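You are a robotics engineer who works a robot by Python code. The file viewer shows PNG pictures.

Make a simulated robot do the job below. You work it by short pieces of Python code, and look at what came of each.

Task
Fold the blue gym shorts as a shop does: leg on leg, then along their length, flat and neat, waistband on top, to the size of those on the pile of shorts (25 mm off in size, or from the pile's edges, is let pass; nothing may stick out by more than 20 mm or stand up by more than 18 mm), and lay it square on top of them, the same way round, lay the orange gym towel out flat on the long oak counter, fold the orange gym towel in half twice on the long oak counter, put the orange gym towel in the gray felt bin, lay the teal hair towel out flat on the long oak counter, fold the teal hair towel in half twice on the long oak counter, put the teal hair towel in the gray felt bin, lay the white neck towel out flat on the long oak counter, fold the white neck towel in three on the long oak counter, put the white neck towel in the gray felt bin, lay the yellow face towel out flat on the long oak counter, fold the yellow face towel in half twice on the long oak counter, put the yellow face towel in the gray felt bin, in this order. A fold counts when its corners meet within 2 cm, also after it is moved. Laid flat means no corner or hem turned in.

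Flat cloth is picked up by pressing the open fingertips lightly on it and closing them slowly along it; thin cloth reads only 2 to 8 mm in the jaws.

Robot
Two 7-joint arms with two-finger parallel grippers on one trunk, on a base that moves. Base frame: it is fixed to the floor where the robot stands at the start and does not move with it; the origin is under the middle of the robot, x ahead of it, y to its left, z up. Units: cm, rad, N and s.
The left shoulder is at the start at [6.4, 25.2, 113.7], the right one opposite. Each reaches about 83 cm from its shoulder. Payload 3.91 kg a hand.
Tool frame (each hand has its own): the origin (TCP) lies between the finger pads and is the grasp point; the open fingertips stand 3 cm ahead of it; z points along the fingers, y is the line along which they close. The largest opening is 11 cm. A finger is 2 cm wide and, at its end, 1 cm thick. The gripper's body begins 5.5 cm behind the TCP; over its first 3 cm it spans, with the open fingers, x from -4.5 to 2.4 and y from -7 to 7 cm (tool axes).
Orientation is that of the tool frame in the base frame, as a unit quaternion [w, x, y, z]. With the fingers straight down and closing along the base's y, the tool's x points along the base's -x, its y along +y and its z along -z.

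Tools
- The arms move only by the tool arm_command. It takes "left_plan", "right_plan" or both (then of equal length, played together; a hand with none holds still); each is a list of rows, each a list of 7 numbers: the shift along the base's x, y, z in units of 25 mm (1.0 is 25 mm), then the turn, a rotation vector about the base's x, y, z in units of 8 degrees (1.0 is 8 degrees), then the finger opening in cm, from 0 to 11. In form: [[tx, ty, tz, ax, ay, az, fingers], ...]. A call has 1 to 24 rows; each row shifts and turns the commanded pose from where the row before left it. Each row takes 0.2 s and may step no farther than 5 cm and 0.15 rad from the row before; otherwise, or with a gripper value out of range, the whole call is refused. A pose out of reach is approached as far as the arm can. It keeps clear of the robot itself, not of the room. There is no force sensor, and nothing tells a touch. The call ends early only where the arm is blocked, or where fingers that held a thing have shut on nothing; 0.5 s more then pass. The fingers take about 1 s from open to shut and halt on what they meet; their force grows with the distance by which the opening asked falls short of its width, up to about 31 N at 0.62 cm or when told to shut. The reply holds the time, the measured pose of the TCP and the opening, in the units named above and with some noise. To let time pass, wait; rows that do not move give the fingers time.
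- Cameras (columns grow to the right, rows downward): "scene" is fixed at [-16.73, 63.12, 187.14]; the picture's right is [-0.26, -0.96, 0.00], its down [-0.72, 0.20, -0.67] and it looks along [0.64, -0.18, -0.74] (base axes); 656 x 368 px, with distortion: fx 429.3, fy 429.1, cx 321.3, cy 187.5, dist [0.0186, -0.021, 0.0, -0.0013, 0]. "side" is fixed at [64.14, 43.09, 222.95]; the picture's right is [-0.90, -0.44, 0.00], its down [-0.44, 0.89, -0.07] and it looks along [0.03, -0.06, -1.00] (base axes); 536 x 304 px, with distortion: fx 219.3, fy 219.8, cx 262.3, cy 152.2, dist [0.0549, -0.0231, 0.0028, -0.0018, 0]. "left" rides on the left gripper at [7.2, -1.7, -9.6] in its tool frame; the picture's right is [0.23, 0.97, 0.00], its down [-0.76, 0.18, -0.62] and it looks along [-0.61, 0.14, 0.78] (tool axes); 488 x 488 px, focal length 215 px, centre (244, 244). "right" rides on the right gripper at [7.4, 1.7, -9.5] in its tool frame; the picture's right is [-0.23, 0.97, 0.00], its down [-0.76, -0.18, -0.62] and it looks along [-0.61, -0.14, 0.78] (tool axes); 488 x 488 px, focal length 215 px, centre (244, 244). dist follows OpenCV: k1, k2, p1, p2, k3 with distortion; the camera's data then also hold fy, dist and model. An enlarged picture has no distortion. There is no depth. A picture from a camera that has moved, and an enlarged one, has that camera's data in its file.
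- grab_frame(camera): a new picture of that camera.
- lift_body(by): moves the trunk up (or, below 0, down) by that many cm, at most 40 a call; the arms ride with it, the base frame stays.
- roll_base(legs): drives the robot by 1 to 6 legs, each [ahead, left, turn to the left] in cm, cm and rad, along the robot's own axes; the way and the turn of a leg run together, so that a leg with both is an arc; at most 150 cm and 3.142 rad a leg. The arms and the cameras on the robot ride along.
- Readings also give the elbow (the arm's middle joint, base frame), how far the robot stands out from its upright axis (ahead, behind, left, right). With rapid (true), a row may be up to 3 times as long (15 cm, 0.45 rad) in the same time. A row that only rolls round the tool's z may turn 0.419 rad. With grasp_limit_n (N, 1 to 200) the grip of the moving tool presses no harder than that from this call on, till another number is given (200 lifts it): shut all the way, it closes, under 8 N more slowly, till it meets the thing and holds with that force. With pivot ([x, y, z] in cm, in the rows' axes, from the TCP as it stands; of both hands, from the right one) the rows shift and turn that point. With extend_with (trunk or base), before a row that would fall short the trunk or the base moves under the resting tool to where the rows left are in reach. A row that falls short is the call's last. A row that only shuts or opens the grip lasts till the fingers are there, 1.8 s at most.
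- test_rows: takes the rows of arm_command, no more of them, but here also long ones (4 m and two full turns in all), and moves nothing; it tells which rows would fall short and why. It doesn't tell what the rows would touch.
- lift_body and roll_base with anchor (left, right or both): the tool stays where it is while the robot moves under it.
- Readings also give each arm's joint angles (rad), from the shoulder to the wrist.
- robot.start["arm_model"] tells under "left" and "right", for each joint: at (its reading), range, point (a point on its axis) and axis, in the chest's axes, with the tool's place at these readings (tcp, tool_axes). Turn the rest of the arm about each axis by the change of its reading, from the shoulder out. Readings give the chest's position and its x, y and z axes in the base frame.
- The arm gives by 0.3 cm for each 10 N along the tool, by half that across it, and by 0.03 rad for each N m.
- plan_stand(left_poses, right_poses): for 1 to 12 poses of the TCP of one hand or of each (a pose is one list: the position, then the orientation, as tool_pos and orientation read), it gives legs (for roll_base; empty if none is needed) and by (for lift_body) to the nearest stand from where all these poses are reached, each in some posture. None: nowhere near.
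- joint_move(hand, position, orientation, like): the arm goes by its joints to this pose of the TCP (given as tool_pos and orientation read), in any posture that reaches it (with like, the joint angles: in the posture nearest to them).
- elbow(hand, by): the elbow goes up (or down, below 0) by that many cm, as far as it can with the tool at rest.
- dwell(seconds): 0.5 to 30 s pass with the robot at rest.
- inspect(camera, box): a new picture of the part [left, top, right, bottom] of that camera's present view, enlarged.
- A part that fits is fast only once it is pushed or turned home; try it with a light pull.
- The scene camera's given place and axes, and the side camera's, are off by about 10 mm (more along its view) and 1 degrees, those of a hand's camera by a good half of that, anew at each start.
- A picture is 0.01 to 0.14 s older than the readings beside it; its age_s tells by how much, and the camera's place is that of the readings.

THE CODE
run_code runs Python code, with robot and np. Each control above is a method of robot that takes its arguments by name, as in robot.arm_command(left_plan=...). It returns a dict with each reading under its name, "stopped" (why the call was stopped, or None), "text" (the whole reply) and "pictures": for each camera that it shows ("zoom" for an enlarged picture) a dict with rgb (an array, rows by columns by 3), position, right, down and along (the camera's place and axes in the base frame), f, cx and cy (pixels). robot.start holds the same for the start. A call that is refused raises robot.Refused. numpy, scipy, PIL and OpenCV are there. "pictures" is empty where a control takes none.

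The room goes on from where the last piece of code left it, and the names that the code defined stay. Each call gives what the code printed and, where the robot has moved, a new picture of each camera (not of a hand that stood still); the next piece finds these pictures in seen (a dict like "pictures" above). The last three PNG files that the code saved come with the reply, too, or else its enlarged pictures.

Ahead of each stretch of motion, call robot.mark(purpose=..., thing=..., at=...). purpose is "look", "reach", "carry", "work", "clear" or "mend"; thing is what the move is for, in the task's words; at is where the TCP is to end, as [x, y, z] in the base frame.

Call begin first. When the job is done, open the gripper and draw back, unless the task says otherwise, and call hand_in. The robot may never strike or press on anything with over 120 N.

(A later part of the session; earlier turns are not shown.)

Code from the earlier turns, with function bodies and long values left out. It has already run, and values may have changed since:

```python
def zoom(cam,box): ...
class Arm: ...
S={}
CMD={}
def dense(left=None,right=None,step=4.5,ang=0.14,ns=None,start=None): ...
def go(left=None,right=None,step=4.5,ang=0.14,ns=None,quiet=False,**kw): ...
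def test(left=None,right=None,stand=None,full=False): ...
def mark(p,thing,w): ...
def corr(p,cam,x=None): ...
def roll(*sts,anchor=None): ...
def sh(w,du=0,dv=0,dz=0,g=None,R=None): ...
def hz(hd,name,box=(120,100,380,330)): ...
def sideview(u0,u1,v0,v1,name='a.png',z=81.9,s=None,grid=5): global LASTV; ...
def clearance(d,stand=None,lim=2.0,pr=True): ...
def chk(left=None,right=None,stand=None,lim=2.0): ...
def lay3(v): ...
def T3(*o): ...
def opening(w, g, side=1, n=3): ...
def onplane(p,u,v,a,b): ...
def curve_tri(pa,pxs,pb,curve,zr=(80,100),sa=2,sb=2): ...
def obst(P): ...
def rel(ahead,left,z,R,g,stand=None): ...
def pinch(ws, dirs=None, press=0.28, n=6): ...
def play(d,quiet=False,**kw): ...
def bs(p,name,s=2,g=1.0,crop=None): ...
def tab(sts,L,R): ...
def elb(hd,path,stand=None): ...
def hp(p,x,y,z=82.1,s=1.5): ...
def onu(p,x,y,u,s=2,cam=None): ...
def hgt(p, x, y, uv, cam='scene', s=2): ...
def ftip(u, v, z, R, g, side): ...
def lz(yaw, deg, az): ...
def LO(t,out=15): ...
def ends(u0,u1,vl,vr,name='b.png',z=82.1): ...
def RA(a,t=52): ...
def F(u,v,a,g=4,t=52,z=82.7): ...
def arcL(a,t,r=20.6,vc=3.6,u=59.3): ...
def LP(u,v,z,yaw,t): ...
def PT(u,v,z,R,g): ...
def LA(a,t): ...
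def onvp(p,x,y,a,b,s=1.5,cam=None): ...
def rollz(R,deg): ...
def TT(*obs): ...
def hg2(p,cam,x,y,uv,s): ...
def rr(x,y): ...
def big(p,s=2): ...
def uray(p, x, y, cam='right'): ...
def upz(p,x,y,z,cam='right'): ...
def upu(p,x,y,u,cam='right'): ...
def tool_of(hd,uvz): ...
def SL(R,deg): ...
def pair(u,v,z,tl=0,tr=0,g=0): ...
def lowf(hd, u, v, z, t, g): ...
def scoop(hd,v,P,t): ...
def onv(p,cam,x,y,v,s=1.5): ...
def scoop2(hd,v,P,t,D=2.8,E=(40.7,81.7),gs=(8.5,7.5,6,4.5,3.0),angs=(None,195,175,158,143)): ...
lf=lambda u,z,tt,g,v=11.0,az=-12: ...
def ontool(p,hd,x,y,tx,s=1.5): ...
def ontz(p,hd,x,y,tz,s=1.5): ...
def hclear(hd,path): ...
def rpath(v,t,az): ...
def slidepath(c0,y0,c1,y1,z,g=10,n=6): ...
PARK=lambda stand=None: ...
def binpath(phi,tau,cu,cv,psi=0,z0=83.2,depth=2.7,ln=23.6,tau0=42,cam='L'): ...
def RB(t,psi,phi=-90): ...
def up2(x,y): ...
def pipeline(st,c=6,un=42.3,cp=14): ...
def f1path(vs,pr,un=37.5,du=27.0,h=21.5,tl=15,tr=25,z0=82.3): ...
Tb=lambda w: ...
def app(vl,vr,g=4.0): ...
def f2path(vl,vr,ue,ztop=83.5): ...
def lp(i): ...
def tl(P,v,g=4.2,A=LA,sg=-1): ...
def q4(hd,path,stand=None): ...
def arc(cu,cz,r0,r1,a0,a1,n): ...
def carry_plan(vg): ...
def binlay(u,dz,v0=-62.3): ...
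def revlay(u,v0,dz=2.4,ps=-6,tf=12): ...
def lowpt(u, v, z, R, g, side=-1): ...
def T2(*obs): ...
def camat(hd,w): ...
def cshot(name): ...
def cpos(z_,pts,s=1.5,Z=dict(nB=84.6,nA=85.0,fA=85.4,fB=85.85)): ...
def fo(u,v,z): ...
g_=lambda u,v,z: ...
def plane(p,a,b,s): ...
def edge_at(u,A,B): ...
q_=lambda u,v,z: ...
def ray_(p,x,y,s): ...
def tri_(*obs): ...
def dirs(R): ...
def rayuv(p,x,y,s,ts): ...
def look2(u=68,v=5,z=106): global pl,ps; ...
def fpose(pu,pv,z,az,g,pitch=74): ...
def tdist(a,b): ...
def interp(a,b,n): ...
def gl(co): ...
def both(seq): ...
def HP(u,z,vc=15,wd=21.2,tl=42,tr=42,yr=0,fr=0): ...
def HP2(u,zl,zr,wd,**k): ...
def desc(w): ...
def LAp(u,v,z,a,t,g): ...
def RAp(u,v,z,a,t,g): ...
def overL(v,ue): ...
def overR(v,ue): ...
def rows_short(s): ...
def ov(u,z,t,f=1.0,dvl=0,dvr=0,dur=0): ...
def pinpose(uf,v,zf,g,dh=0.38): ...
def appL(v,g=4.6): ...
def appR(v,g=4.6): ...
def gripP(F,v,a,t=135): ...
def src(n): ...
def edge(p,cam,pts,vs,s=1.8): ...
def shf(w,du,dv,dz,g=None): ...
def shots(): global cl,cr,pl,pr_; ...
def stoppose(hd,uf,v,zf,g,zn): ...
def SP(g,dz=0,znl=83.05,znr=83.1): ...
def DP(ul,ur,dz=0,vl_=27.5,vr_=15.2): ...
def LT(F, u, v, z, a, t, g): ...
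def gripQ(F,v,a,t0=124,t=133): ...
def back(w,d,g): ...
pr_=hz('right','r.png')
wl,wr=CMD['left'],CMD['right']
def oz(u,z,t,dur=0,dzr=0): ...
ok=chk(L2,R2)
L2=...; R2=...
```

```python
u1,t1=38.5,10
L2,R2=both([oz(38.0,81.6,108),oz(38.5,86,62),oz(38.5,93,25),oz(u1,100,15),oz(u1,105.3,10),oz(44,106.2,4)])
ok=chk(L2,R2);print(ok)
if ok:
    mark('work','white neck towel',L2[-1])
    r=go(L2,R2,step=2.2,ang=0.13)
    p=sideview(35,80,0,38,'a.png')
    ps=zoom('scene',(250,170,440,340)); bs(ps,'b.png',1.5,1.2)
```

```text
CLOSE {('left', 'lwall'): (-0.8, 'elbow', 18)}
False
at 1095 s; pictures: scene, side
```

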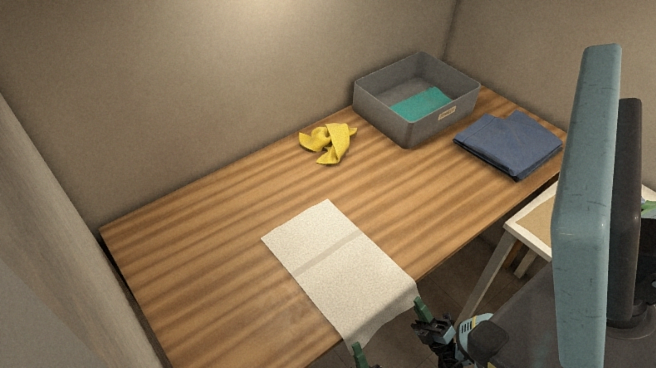

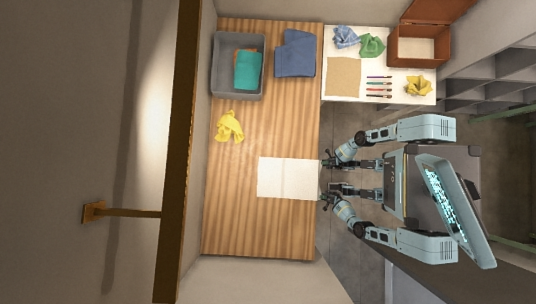

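```python
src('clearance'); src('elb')
def zpath(u1,t1,t2):
    return both([oz(38.0,81.6,108),oz(38.5,86,62),oz(38.5,93,25),oz(u1,100,t1+5),oz(u1,105.3,t1),oz(44,106.2,t2),oz(50,106.5,t2),oz(55,105.8,t2),oz(62,100,t2),oz(67,93,t2+5),oz(60,91.5,t2),oz(53,88,10),oz(51,84.3,8)])
for st in [None,(0.4,13,0),(-2,17.5,0),(-2,14,0)]:
    for t1,t2 in [(10,4),(15,20),(15,30)]:
        L2,R2=zpath(38.5,t1,t2)
        print(st,t1,t2,test(L2,R2,st)[:100],clearance(dense(L2,R2,step=2.5),st,6,False))
```

```text
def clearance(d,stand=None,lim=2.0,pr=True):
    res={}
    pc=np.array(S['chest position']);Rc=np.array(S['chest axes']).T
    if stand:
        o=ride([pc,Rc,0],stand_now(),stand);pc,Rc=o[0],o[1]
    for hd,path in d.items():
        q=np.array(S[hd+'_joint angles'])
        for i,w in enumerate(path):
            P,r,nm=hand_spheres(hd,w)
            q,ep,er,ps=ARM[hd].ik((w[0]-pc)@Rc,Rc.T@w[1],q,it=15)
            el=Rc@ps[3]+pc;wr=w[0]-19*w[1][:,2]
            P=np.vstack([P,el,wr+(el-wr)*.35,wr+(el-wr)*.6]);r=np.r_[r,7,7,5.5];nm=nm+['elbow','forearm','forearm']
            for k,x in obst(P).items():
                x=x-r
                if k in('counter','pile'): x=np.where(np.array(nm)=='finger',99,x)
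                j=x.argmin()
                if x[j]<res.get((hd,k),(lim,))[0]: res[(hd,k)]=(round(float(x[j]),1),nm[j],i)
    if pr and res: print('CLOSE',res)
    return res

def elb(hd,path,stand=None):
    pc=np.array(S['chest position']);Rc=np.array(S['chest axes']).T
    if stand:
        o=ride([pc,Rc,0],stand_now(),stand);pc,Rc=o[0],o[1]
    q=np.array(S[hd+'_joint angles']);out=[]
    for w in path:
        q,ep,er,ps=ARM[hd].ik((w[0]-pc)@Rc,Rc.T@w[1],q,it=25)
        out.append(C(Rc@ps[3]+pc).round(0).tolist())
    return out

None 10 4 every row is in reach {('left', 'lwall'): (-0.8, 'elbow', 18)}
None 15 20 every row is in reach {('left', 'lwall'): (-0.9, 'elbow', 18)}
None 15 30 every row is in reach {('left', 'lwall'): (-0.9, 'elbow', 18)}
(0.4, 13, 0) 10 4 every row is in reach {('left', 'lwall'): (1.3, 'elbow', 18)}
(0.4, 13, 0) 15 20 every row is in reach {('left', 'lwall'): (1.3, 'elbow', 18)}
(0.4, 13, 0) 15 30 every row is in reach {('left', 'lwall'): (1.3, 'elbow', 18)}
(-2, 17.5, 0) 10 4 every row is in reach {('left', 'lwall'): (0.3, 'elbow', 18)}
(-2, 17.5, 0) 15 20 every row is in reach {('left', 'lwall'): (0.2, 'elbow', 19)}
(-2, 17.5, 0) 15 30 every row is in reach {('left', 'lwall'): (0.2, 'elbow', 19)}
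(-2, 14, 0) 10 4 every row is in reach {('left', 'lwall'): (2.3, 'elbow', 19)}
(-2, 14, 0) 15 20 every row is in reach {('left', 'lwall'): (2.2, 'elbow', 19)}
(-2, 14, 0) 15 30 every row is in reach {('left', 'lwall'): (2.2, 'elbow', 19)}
at 1095 s; pictures: scene, side
```

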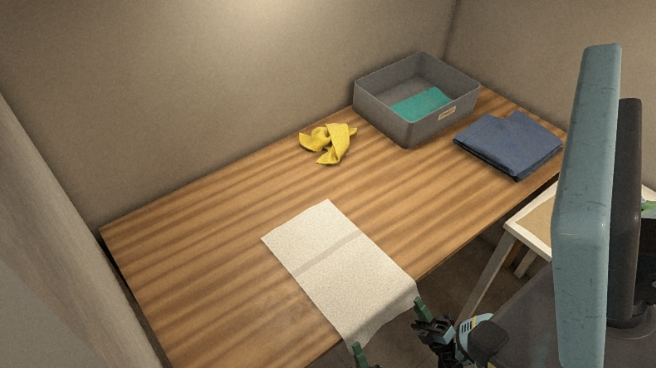

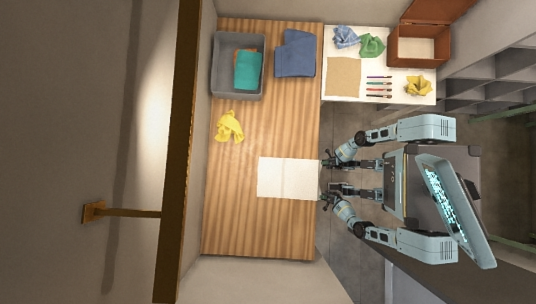

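```python
L2,R2=zpath(38.5,10,4)
d=dense(L2,R2,step=2.5); print(elb('left',d['left'])[8:32:2])
mark('work','white neck towel',L2[5])
La,Ra=both([oz(38.0,81.6,108),oz(38.5,86,62),oz(38.5,89,45)])
print(clearance(dense(La,Ra,step=2.5),None,8,False))
r=go(La,Ra,step=2.2,ang=0.13)
```

```text
[[8.0, 62.0, 94.0], [10.0, 61.0, 94.0], [15.0, 60.0, 95.0], [28.0, 63.0, 110.0], [30.0, 63.0, 116.0], [30.0, 63.0, 121.0], [30.0, 63.0, 125.0], [31.0, 62.0, 126.0], [32.0, 61.0, 127.0], [33.0, 59.0, 127.0], [33.0, 58.0, 127.0], [35.0, 56.0, 126.0]]
{}
t 1098.3 left uvz [36.25 30.37 91.08] g 0.29 err [-0.13 -0.   -0.01] elbow [17. 63. 98.]
t 1098.3 right uvz [35.79  8.89 91.6 ] g 0.26 err [-0.09 -0.05  0.02] elbow [ 17. -22.  94.]
at 1098 s; pictures: scene, right, left, side
```

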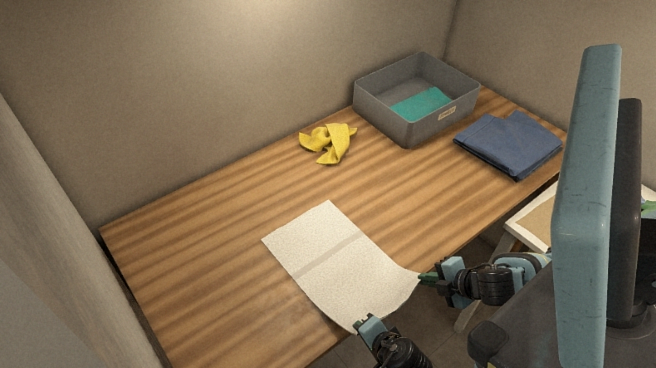

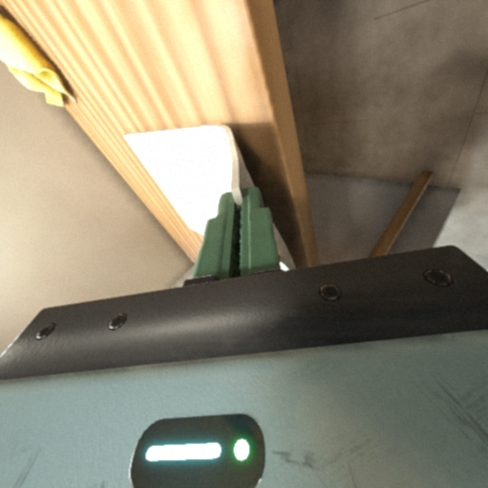

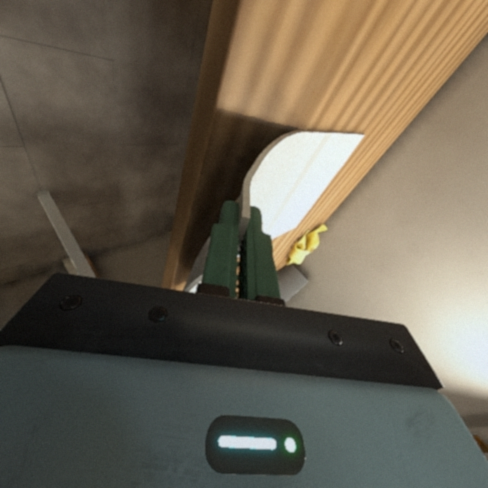

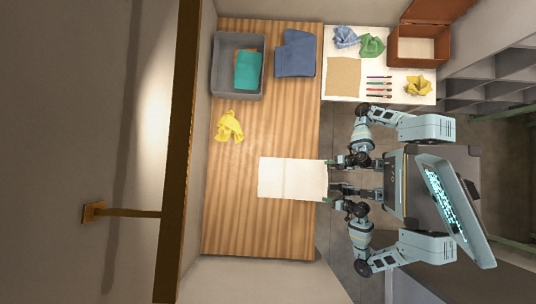

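```python
def zpath(u1,t1,t2):
    return both([oz(38.5,93,25),oz(u1,100,t1+5),oz(u1,105.3,t1),oz(44,106.2,t2),oz(50,106.5,t2),oz(55,105.8,t2),oz(62,100,t2),oz(67,93,t2+10),oz(60,91.5,t2),oz(53,88,10),oz(51,84.3,8)])
L2,R2=zpath(38.5,10,4)
for st in [(0.4,10.5,0),(0.4,8,0),(0,9,-5)]:
    print(st,test(L2,R2,st)[:200],clearance(dense(L2,R2,step=2.5),st,8,False))
```

```text
(0.4, 10.5, 0) every row is in reach {('left', 'lwall'): (3.2, 'elbow', 7)}
(0.4, 8, 0) every row is in reach {('left', 'lwall'): (5.2, 'elbow', 9)}
(0, 9, -5) left hand would fall short: row 1, 2, 3, 4 (row 1: joint 4 at its end (1 is at the shoulder); short by 8.5 cm and 0.244 rad; another posture of the arm reaches the last p | right hand would fall short {('left', 'lwall'): (3.7, 'elbow', 9)}
at 1098 s; pictures: scene, side
```

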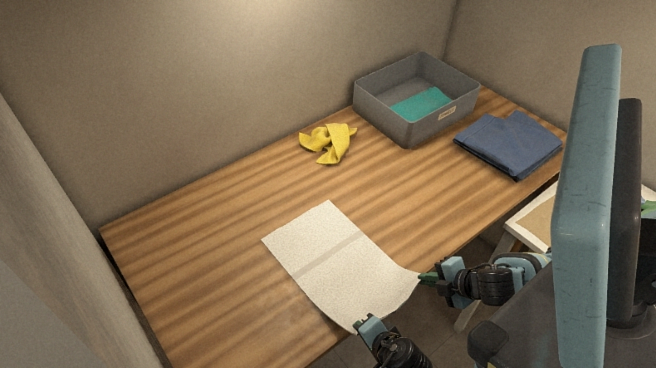

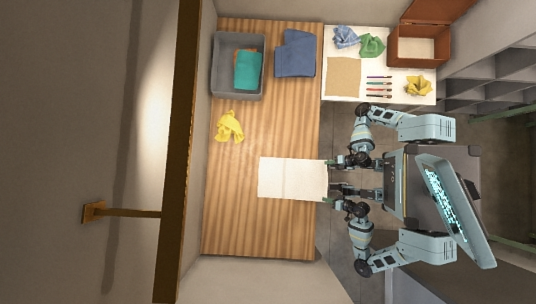

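```python
for st in [(0.4,10.5,0),(-1.5,10.5,0),(-2.5,10.5,0)]:
    print(st,'hold:',test([CMD['left']],[CMD['right']],st)[:120])
    print('   path',test(L2,R2,st)[:200],clearance(dense(L2,R2,step=2.5),st,8,False))
```

```text
(0.4, 10.5, 0) hold: every row is in reach
   path every row is in reach {('left', 'lwall'): (3.2, 'elbow', 7)}
(-1.5, 10.5, 0) hold: every row is in reach
   path every row is in reach {('left', 'lwall'): (4.5, 'elbow', 9)}
(-2.5, 10.5, 0) hold: every row is in reach
   path every row is in reach {('left', 'lwall'): (5.1, 'elbow', 8)}
at 1098 s; pictures: scene, side
```

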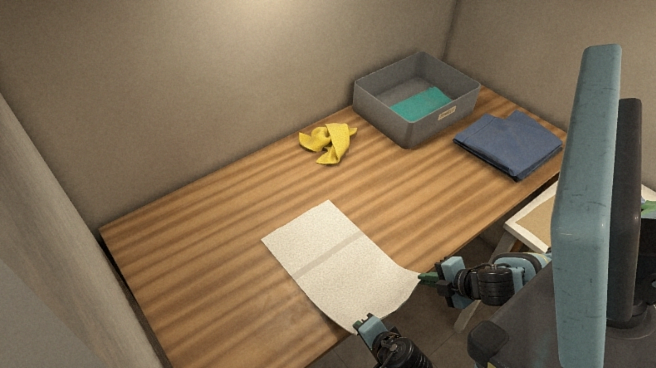

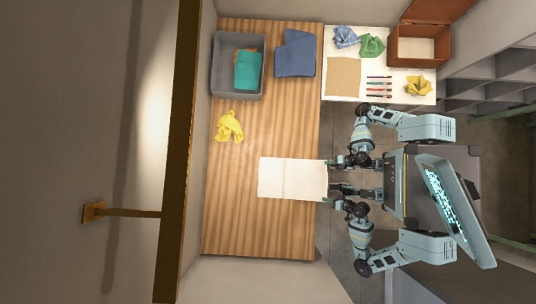

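```python
mark('work','white neck towel',L2[3])
r=roll((-0.5,10.5,0),anchor='both')
ok=chk(L2[:4],R2[:4]);print(ok)
if ok:
    r=go(L2[:4],R2[:4],step=2.2,ang=0.13)
    p=sideview(35,80,0,38,'a.png')
    ps=zoom('scene',(250,170,440,340)); bs(ps,'b.png',1.5,1.2)
```

```text
t 1100.6 None stand (np.float64(-0.56), np.float64(10.87), np.float64(-0.11)) chest [  1.3  10.7 122.2]
left uvz [36.3  30.4  91.09] g 0.29 err [0. 0. 0.] elbow [ 13.  62. 104.]
right uvz [35.82  8.91 91.56] g 0.26 err [0. 0. 0.] elbow [ 18. -22.  92.]
True
t 1103.7 left uvz [ 43.78  30.32 109.2 ] g 0.29 err [ 0.01 -0.05  0.03] elbow [ 28.  58. 118.]
t 1103.7 right uvz [ 43.74   8.89 109.9 ] g 0.26 err [ 0.03 -0.05  0.04] elbow [ 36. -22. 119.]
at 1104 s; pictures: scene, right, left, side, a.png, b.png
```

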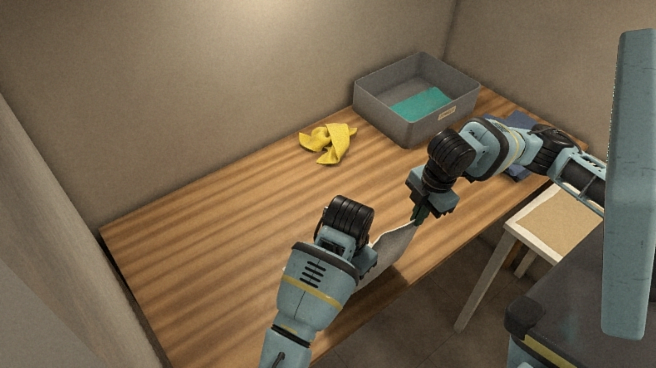

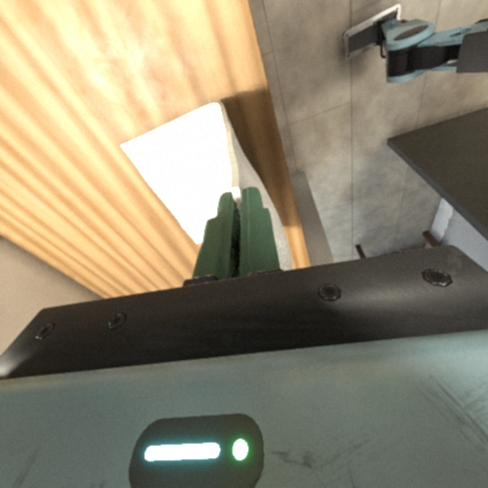

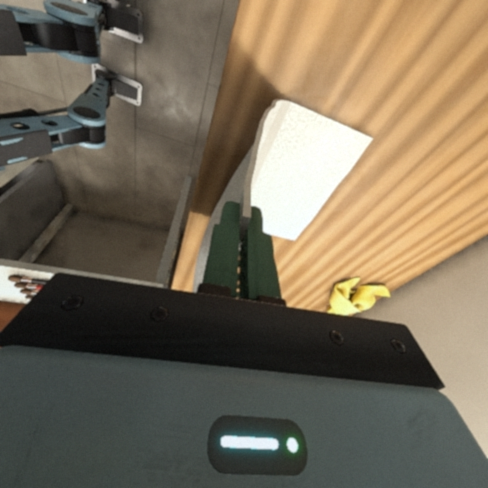

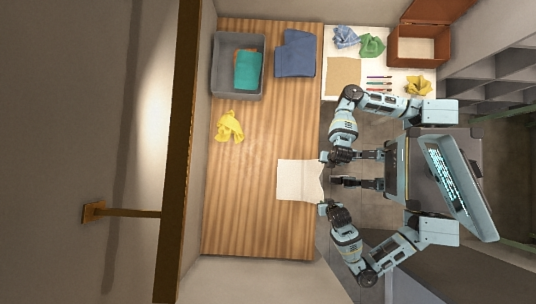

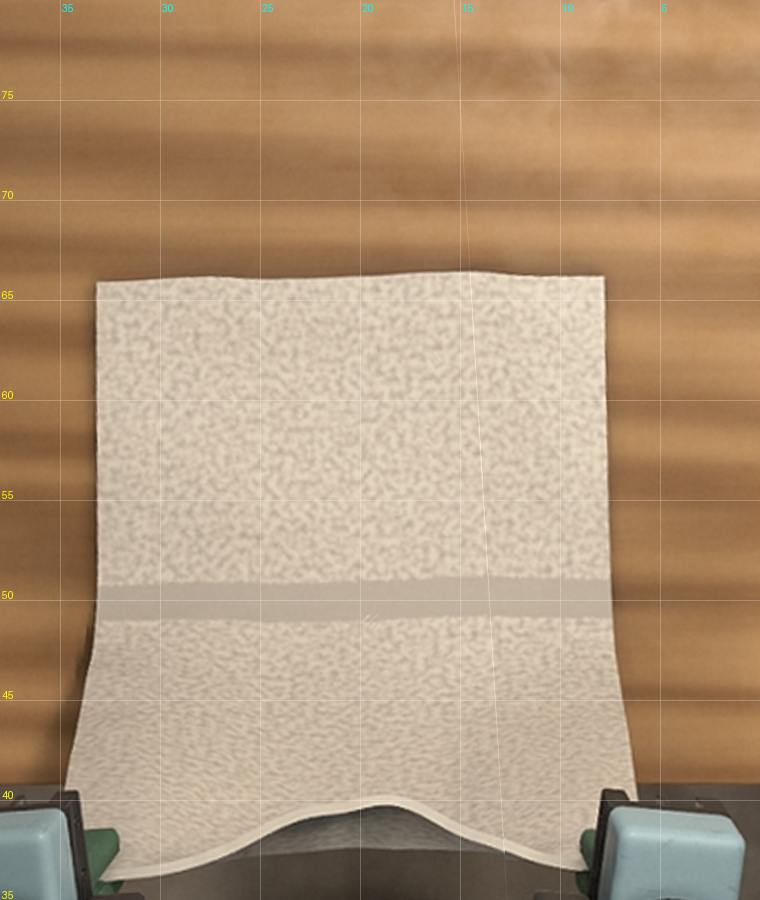

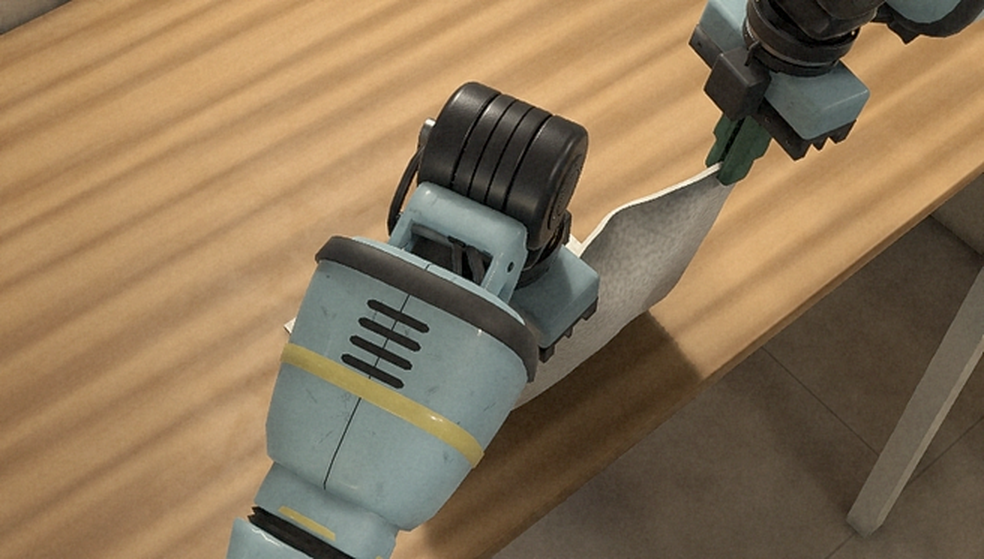

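```python
vl,vr=31.0,9.7
L2,R2=both([oz(48,107.8,2),oz(53,108.6,0),oz(58.3,108.0,0),oz(61,105.5,3)])
ok=chk(L2,R2);print(ok)
if ok:
    mark('work','white neck towel',L2[-1])
    r=go(L2,R2,step=1.5,ang=0.13)
    p=sideview(40,80,0,40,'a.png')
    pl=zoom('left',(100,40,400,300)); bs(pl,'l.png',1.8,1.8)
    pr_=zoom('right',(90,40,390,300)); bs(pr_,'r.png',1.8,1.2)
```

```text
True
t 1108.3 left uvz [ 60.82  31.27 108.49] g 0.29 err [ 0.   -0.09  0.02] elbow [ 34.  49. 120.]
t 1108.3 right uvz [ 60.77   9.23 109.16] g 0.26 err [-0.01 -0.01 -0.01] elbow [ 37. -13. 122.]
at 1109 s; pictures: scene, right, left, side, a.png, l.png, r.png
```

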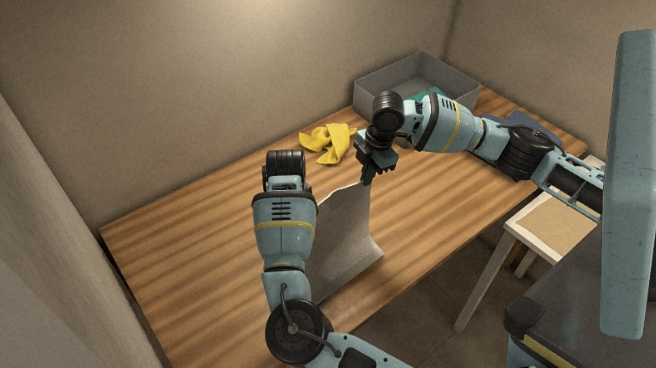

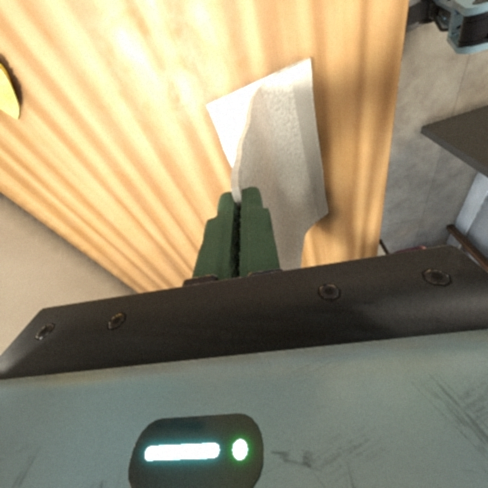

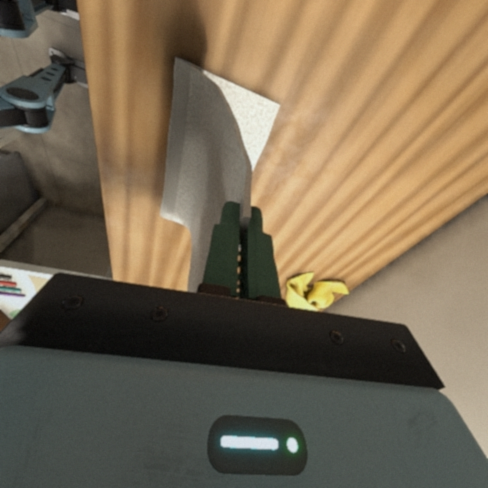

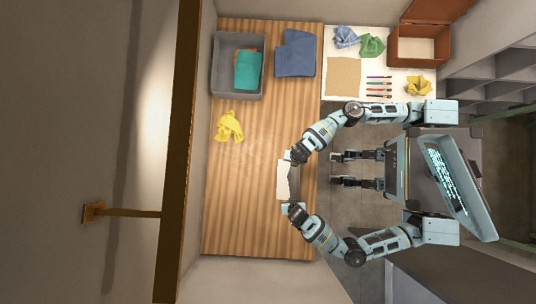

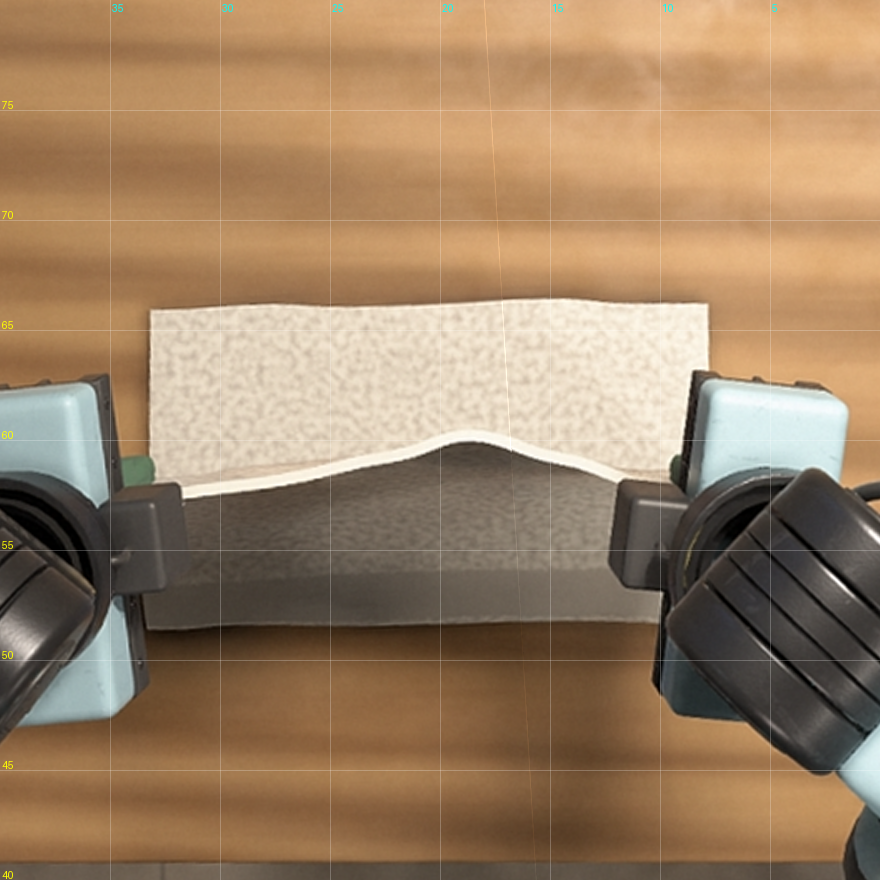

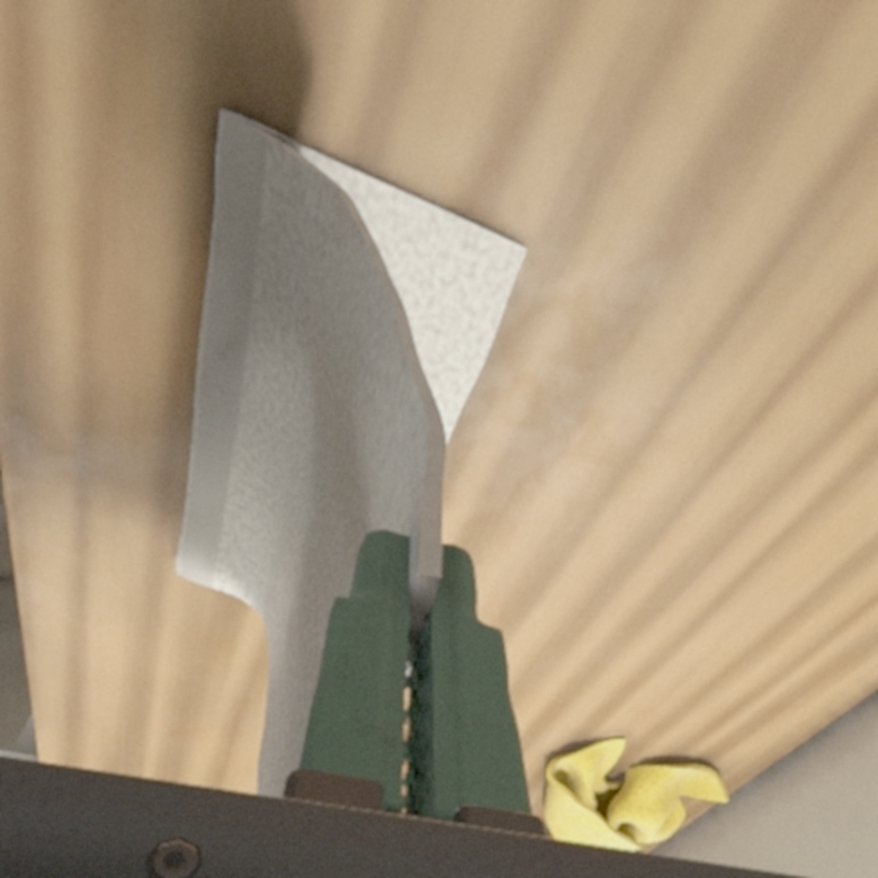

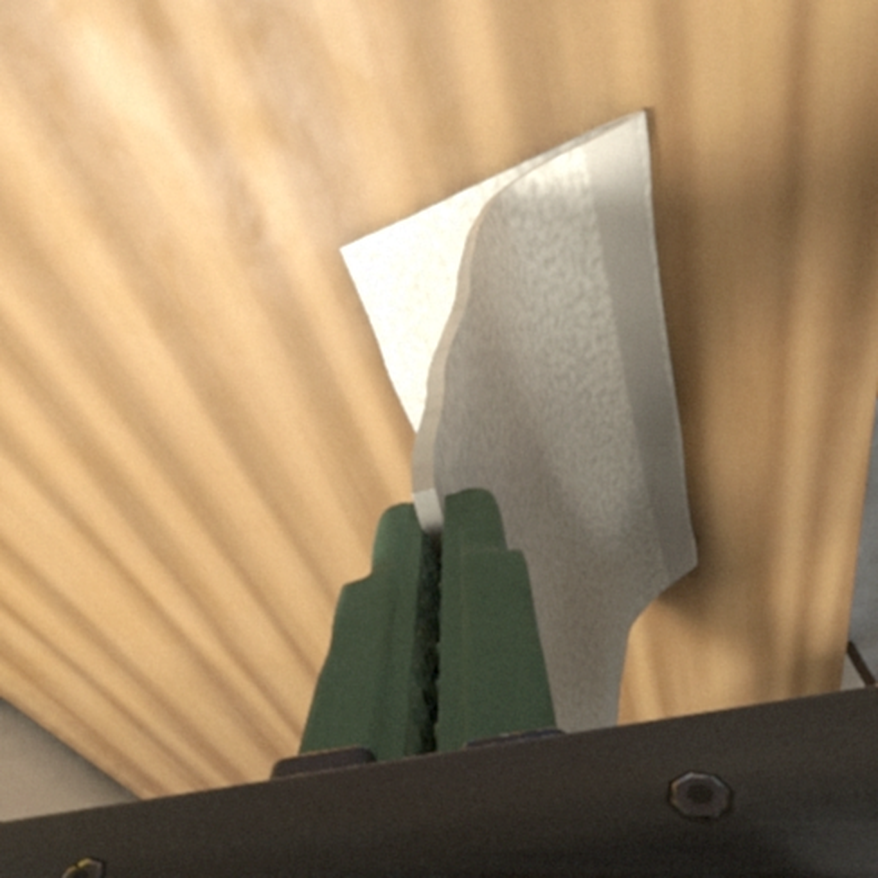

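```python
L2,R2=both([oz(64.2,102.5,12),oz(67.2,99.5,22),oz(69.3,96.5,30),oz(69.0,94.7,30),oz(65,94.0,24),oz(61,92.5,16),oz(58,89.6,11),oz(56.3,86.6,8)])
ok=chk(L2,R2);print(ok)
if ok:
    mark('work','white neck towel',L2[-1])
    r=go(L2[:4],R2[:4],step=1.5,ang=0.13)
    p=sideview(40,80,0,40,'a.png')
    pl=zoom('left',(60,40,400,300)); bs(pl,'l.png',1.8,1.8)
    pr_=zoom('right',(90,40,430,300)); bs(pr_,'r.png',1.8,1.2)
```

```text
True
t 1111.9 left uvz [67.47 31.19 97.25] g 0.29 err [-0.02 -0.18 -0.02] elbow [ 32.  51. 114.]
t 1111.9 right uvz [67.11  9.27 97.86] g 0.26 err [-0.02  0.02 -0.01] elbow [ 36. -15. 115.]
at 1112 s; pictures: scene, right, left, side, a.png, l.png, r.png
```

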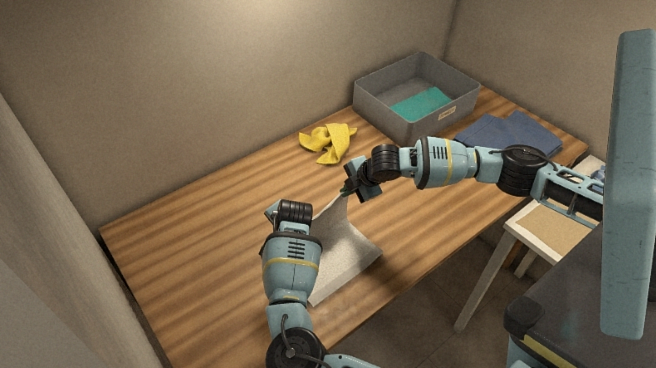

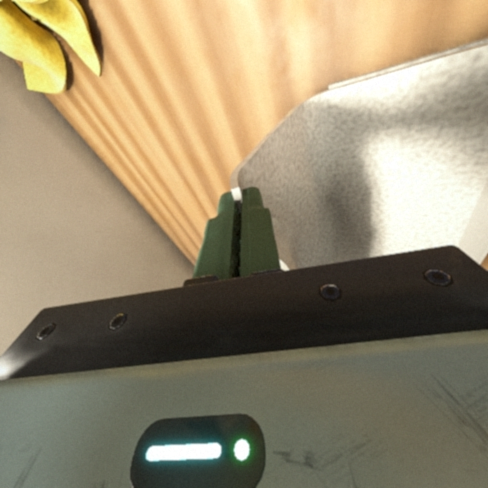

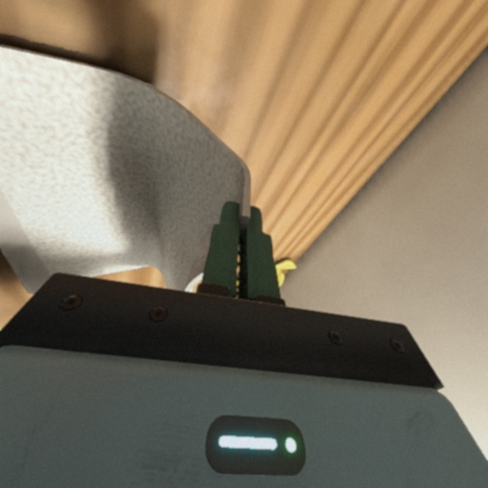

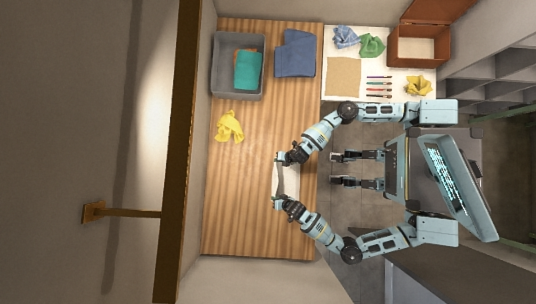

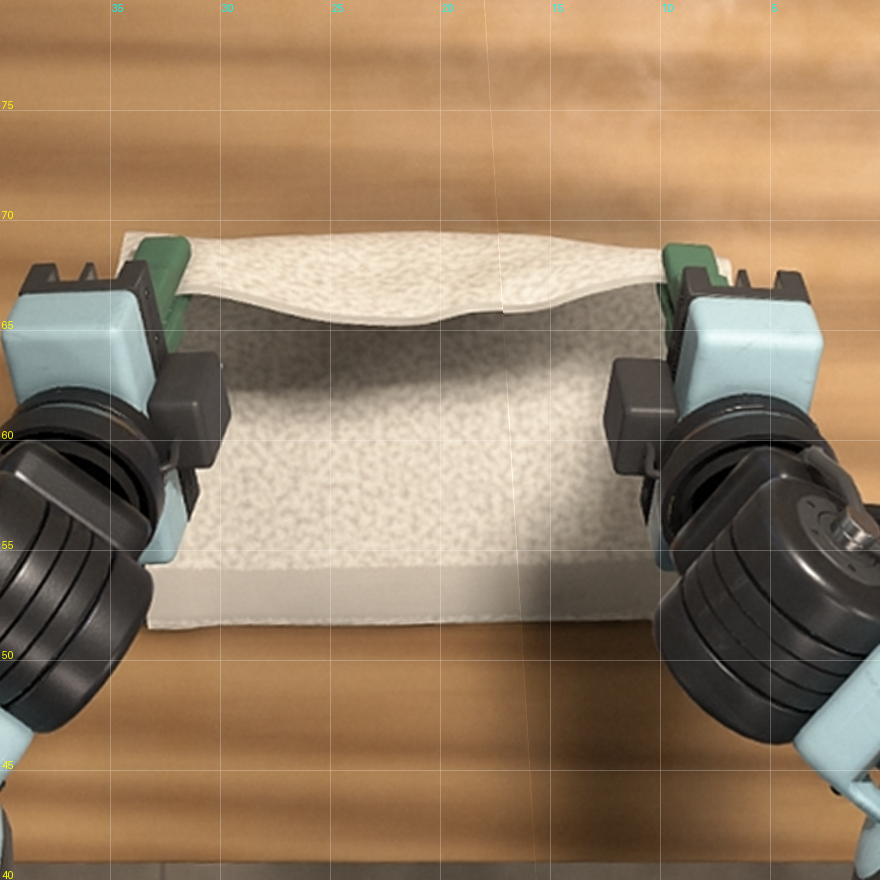

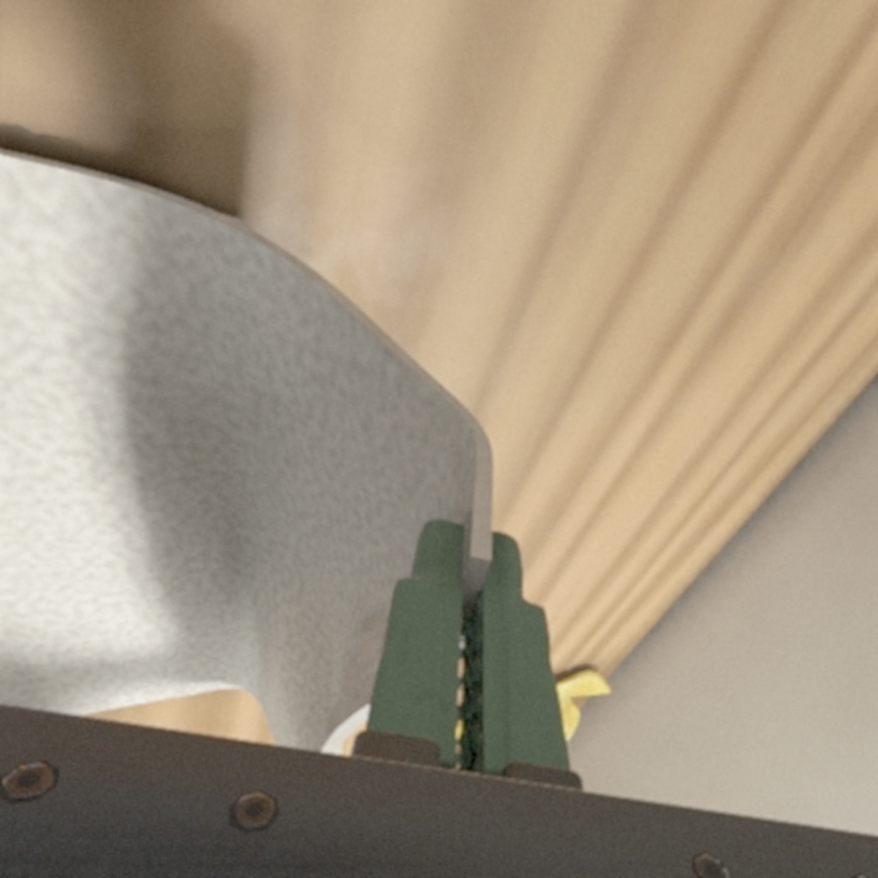

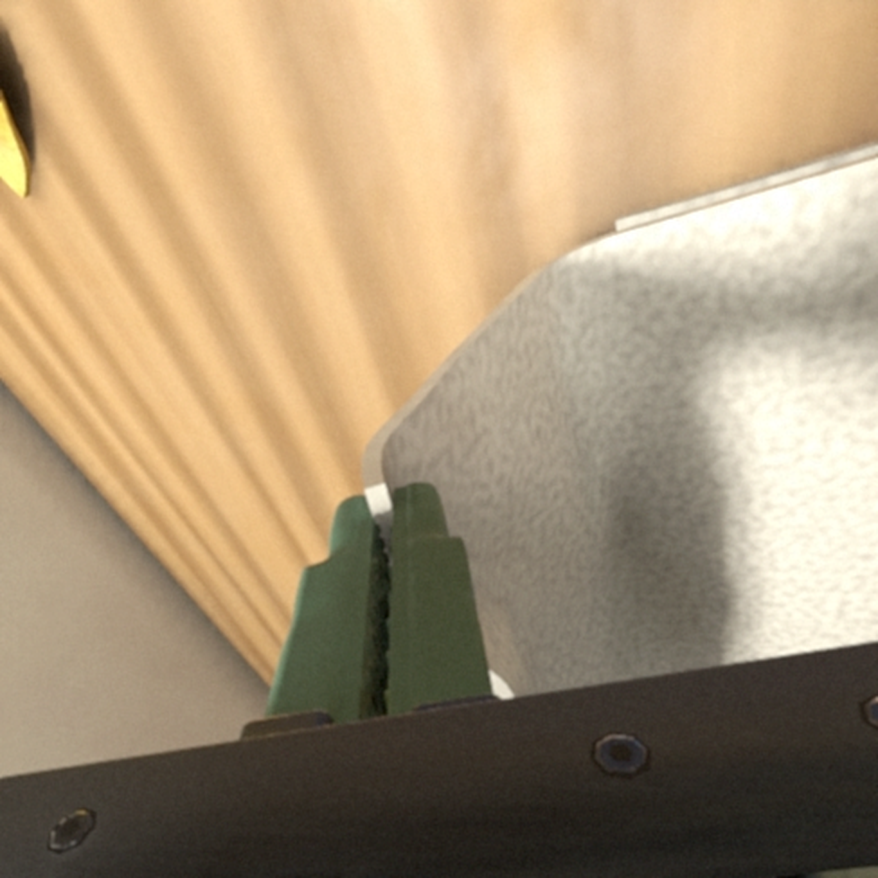

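```python
r=go(L2[4:],R2[4:],step=1.5,ang=0.13)
p=sideview(44,72,0,40,'a.png')
pl=zoom('left',(110,40,450,300)); bs(pl,'l.png',1.8,1.8)
pr_=zoom('right',(40,40,380,300)); bs(pr_,'r.png',1.8,1.2)
cl=corr(pl,'left');cr=corr(pr_,'right')
```

```text
t 1115.2 left uvz [55.85 31.26 89.52] g 0.29 err [-0.02 -0.11 -0.03] elbow [ 30.  53. 111.]
t 1115.2 right uvz [55.77  9.21 90.28] g 0.26 err [ 0.01 -0.04  0.05] elbow [ 35. -18. 112.]
at 1115 s; pictures: scene, right, left, side, a.png, l.png, r.png
```

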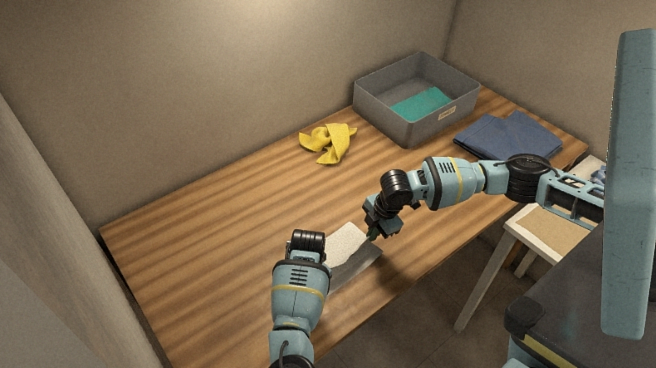

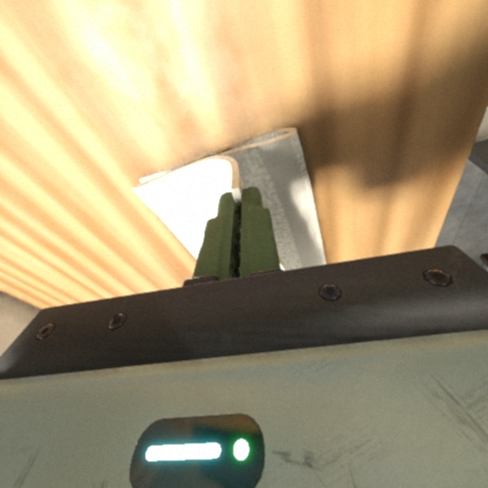

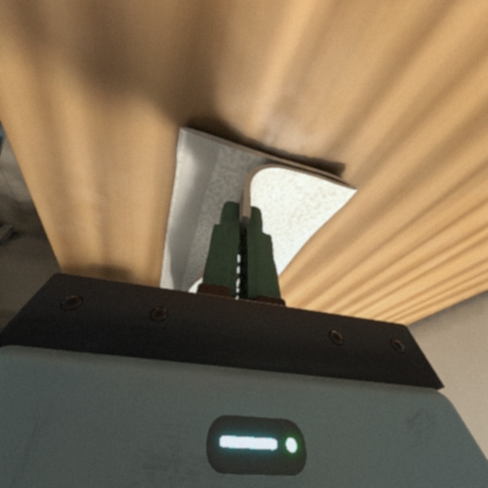

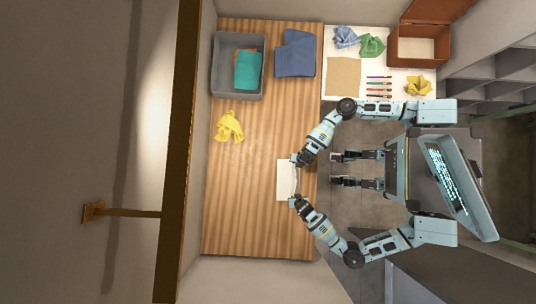

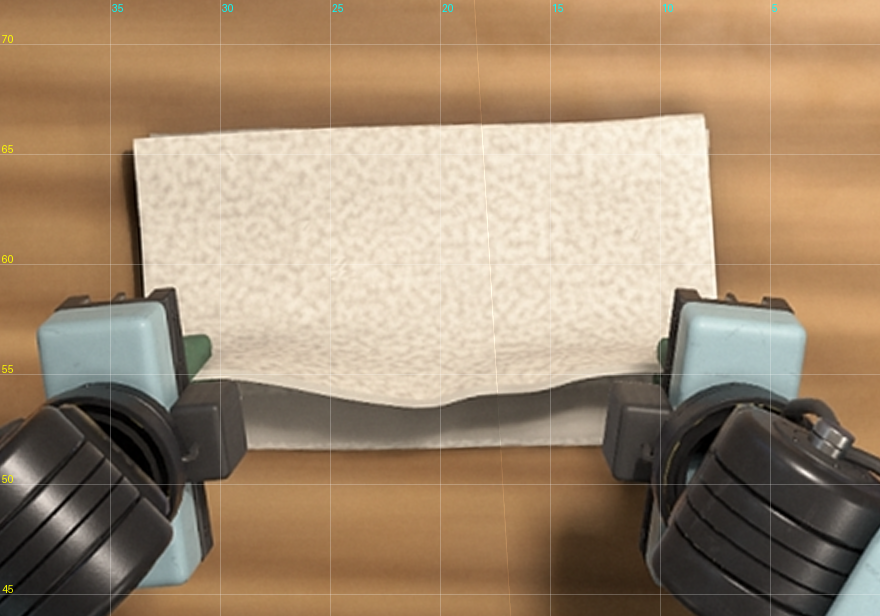

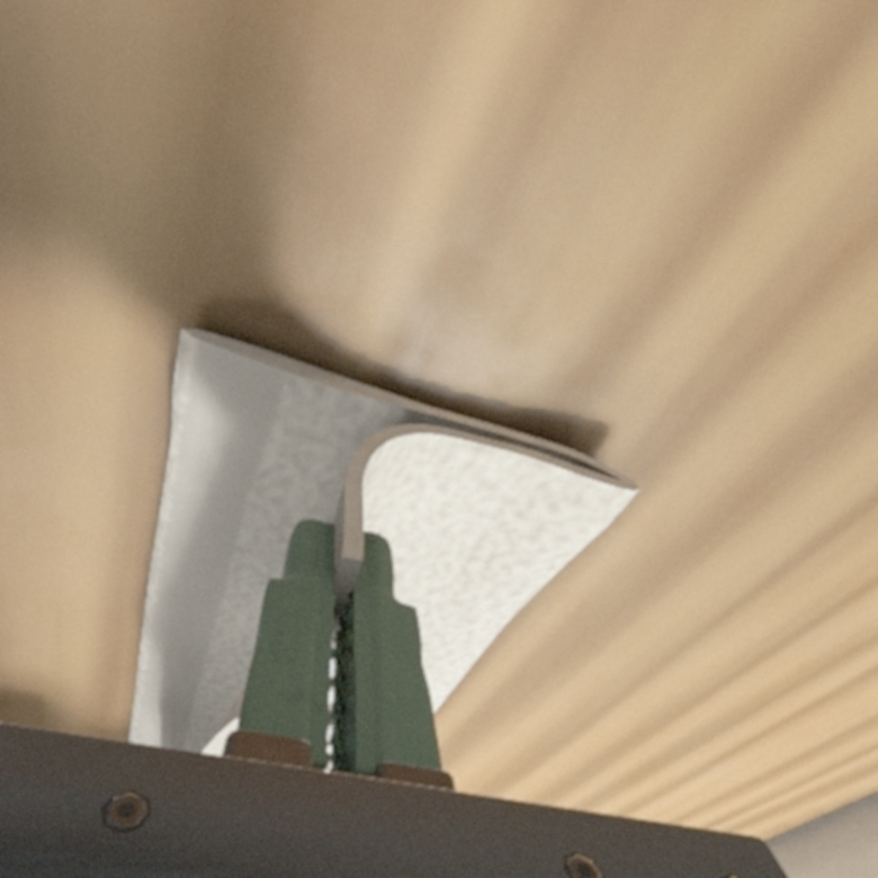

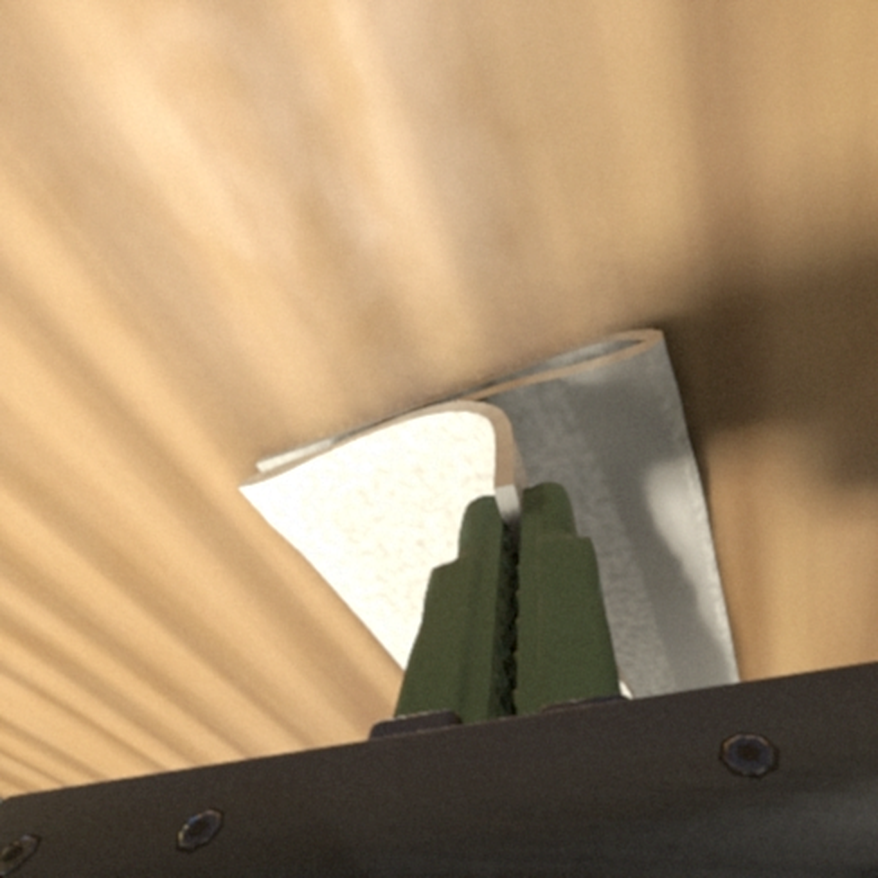

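```python
L2,R2=both([oz(55.0,85.3,8),oz(54.3,84.3,8,dur=0.1)])
ok=chk(L2,R2);print(ok)
mark('work','white neck towel',L2[-1])
r=go(L2,R2,step=0.8,ang=0.13)
p=sideview(44,72,0,40,'a.png')
pl=zoom('left',(130,60,470,320)); bs(pl,'l.png',1.8,1.8)
pr_=zoom('right',(20,60,360,320)); bs(pr_,'r.png',1.8,1.2)
cl=corr(pl,'left');cr=corr(pr_,'right')
```

```text
True
t 1116.7 left uvz [53.85 31.26 87.21] g 0.29 err [-0.01 -0.1  -0.04] elbow [ 29.  54. 110.]
t 1116.7 right uvz [53.8   9.18 87.97] g 0.26 err [-0.06 -0.07  0.04] elbow [ 34. -19. 111.]
at 1117 s; pictures: scene, right, left, side, a.png, l.png, r.png
```

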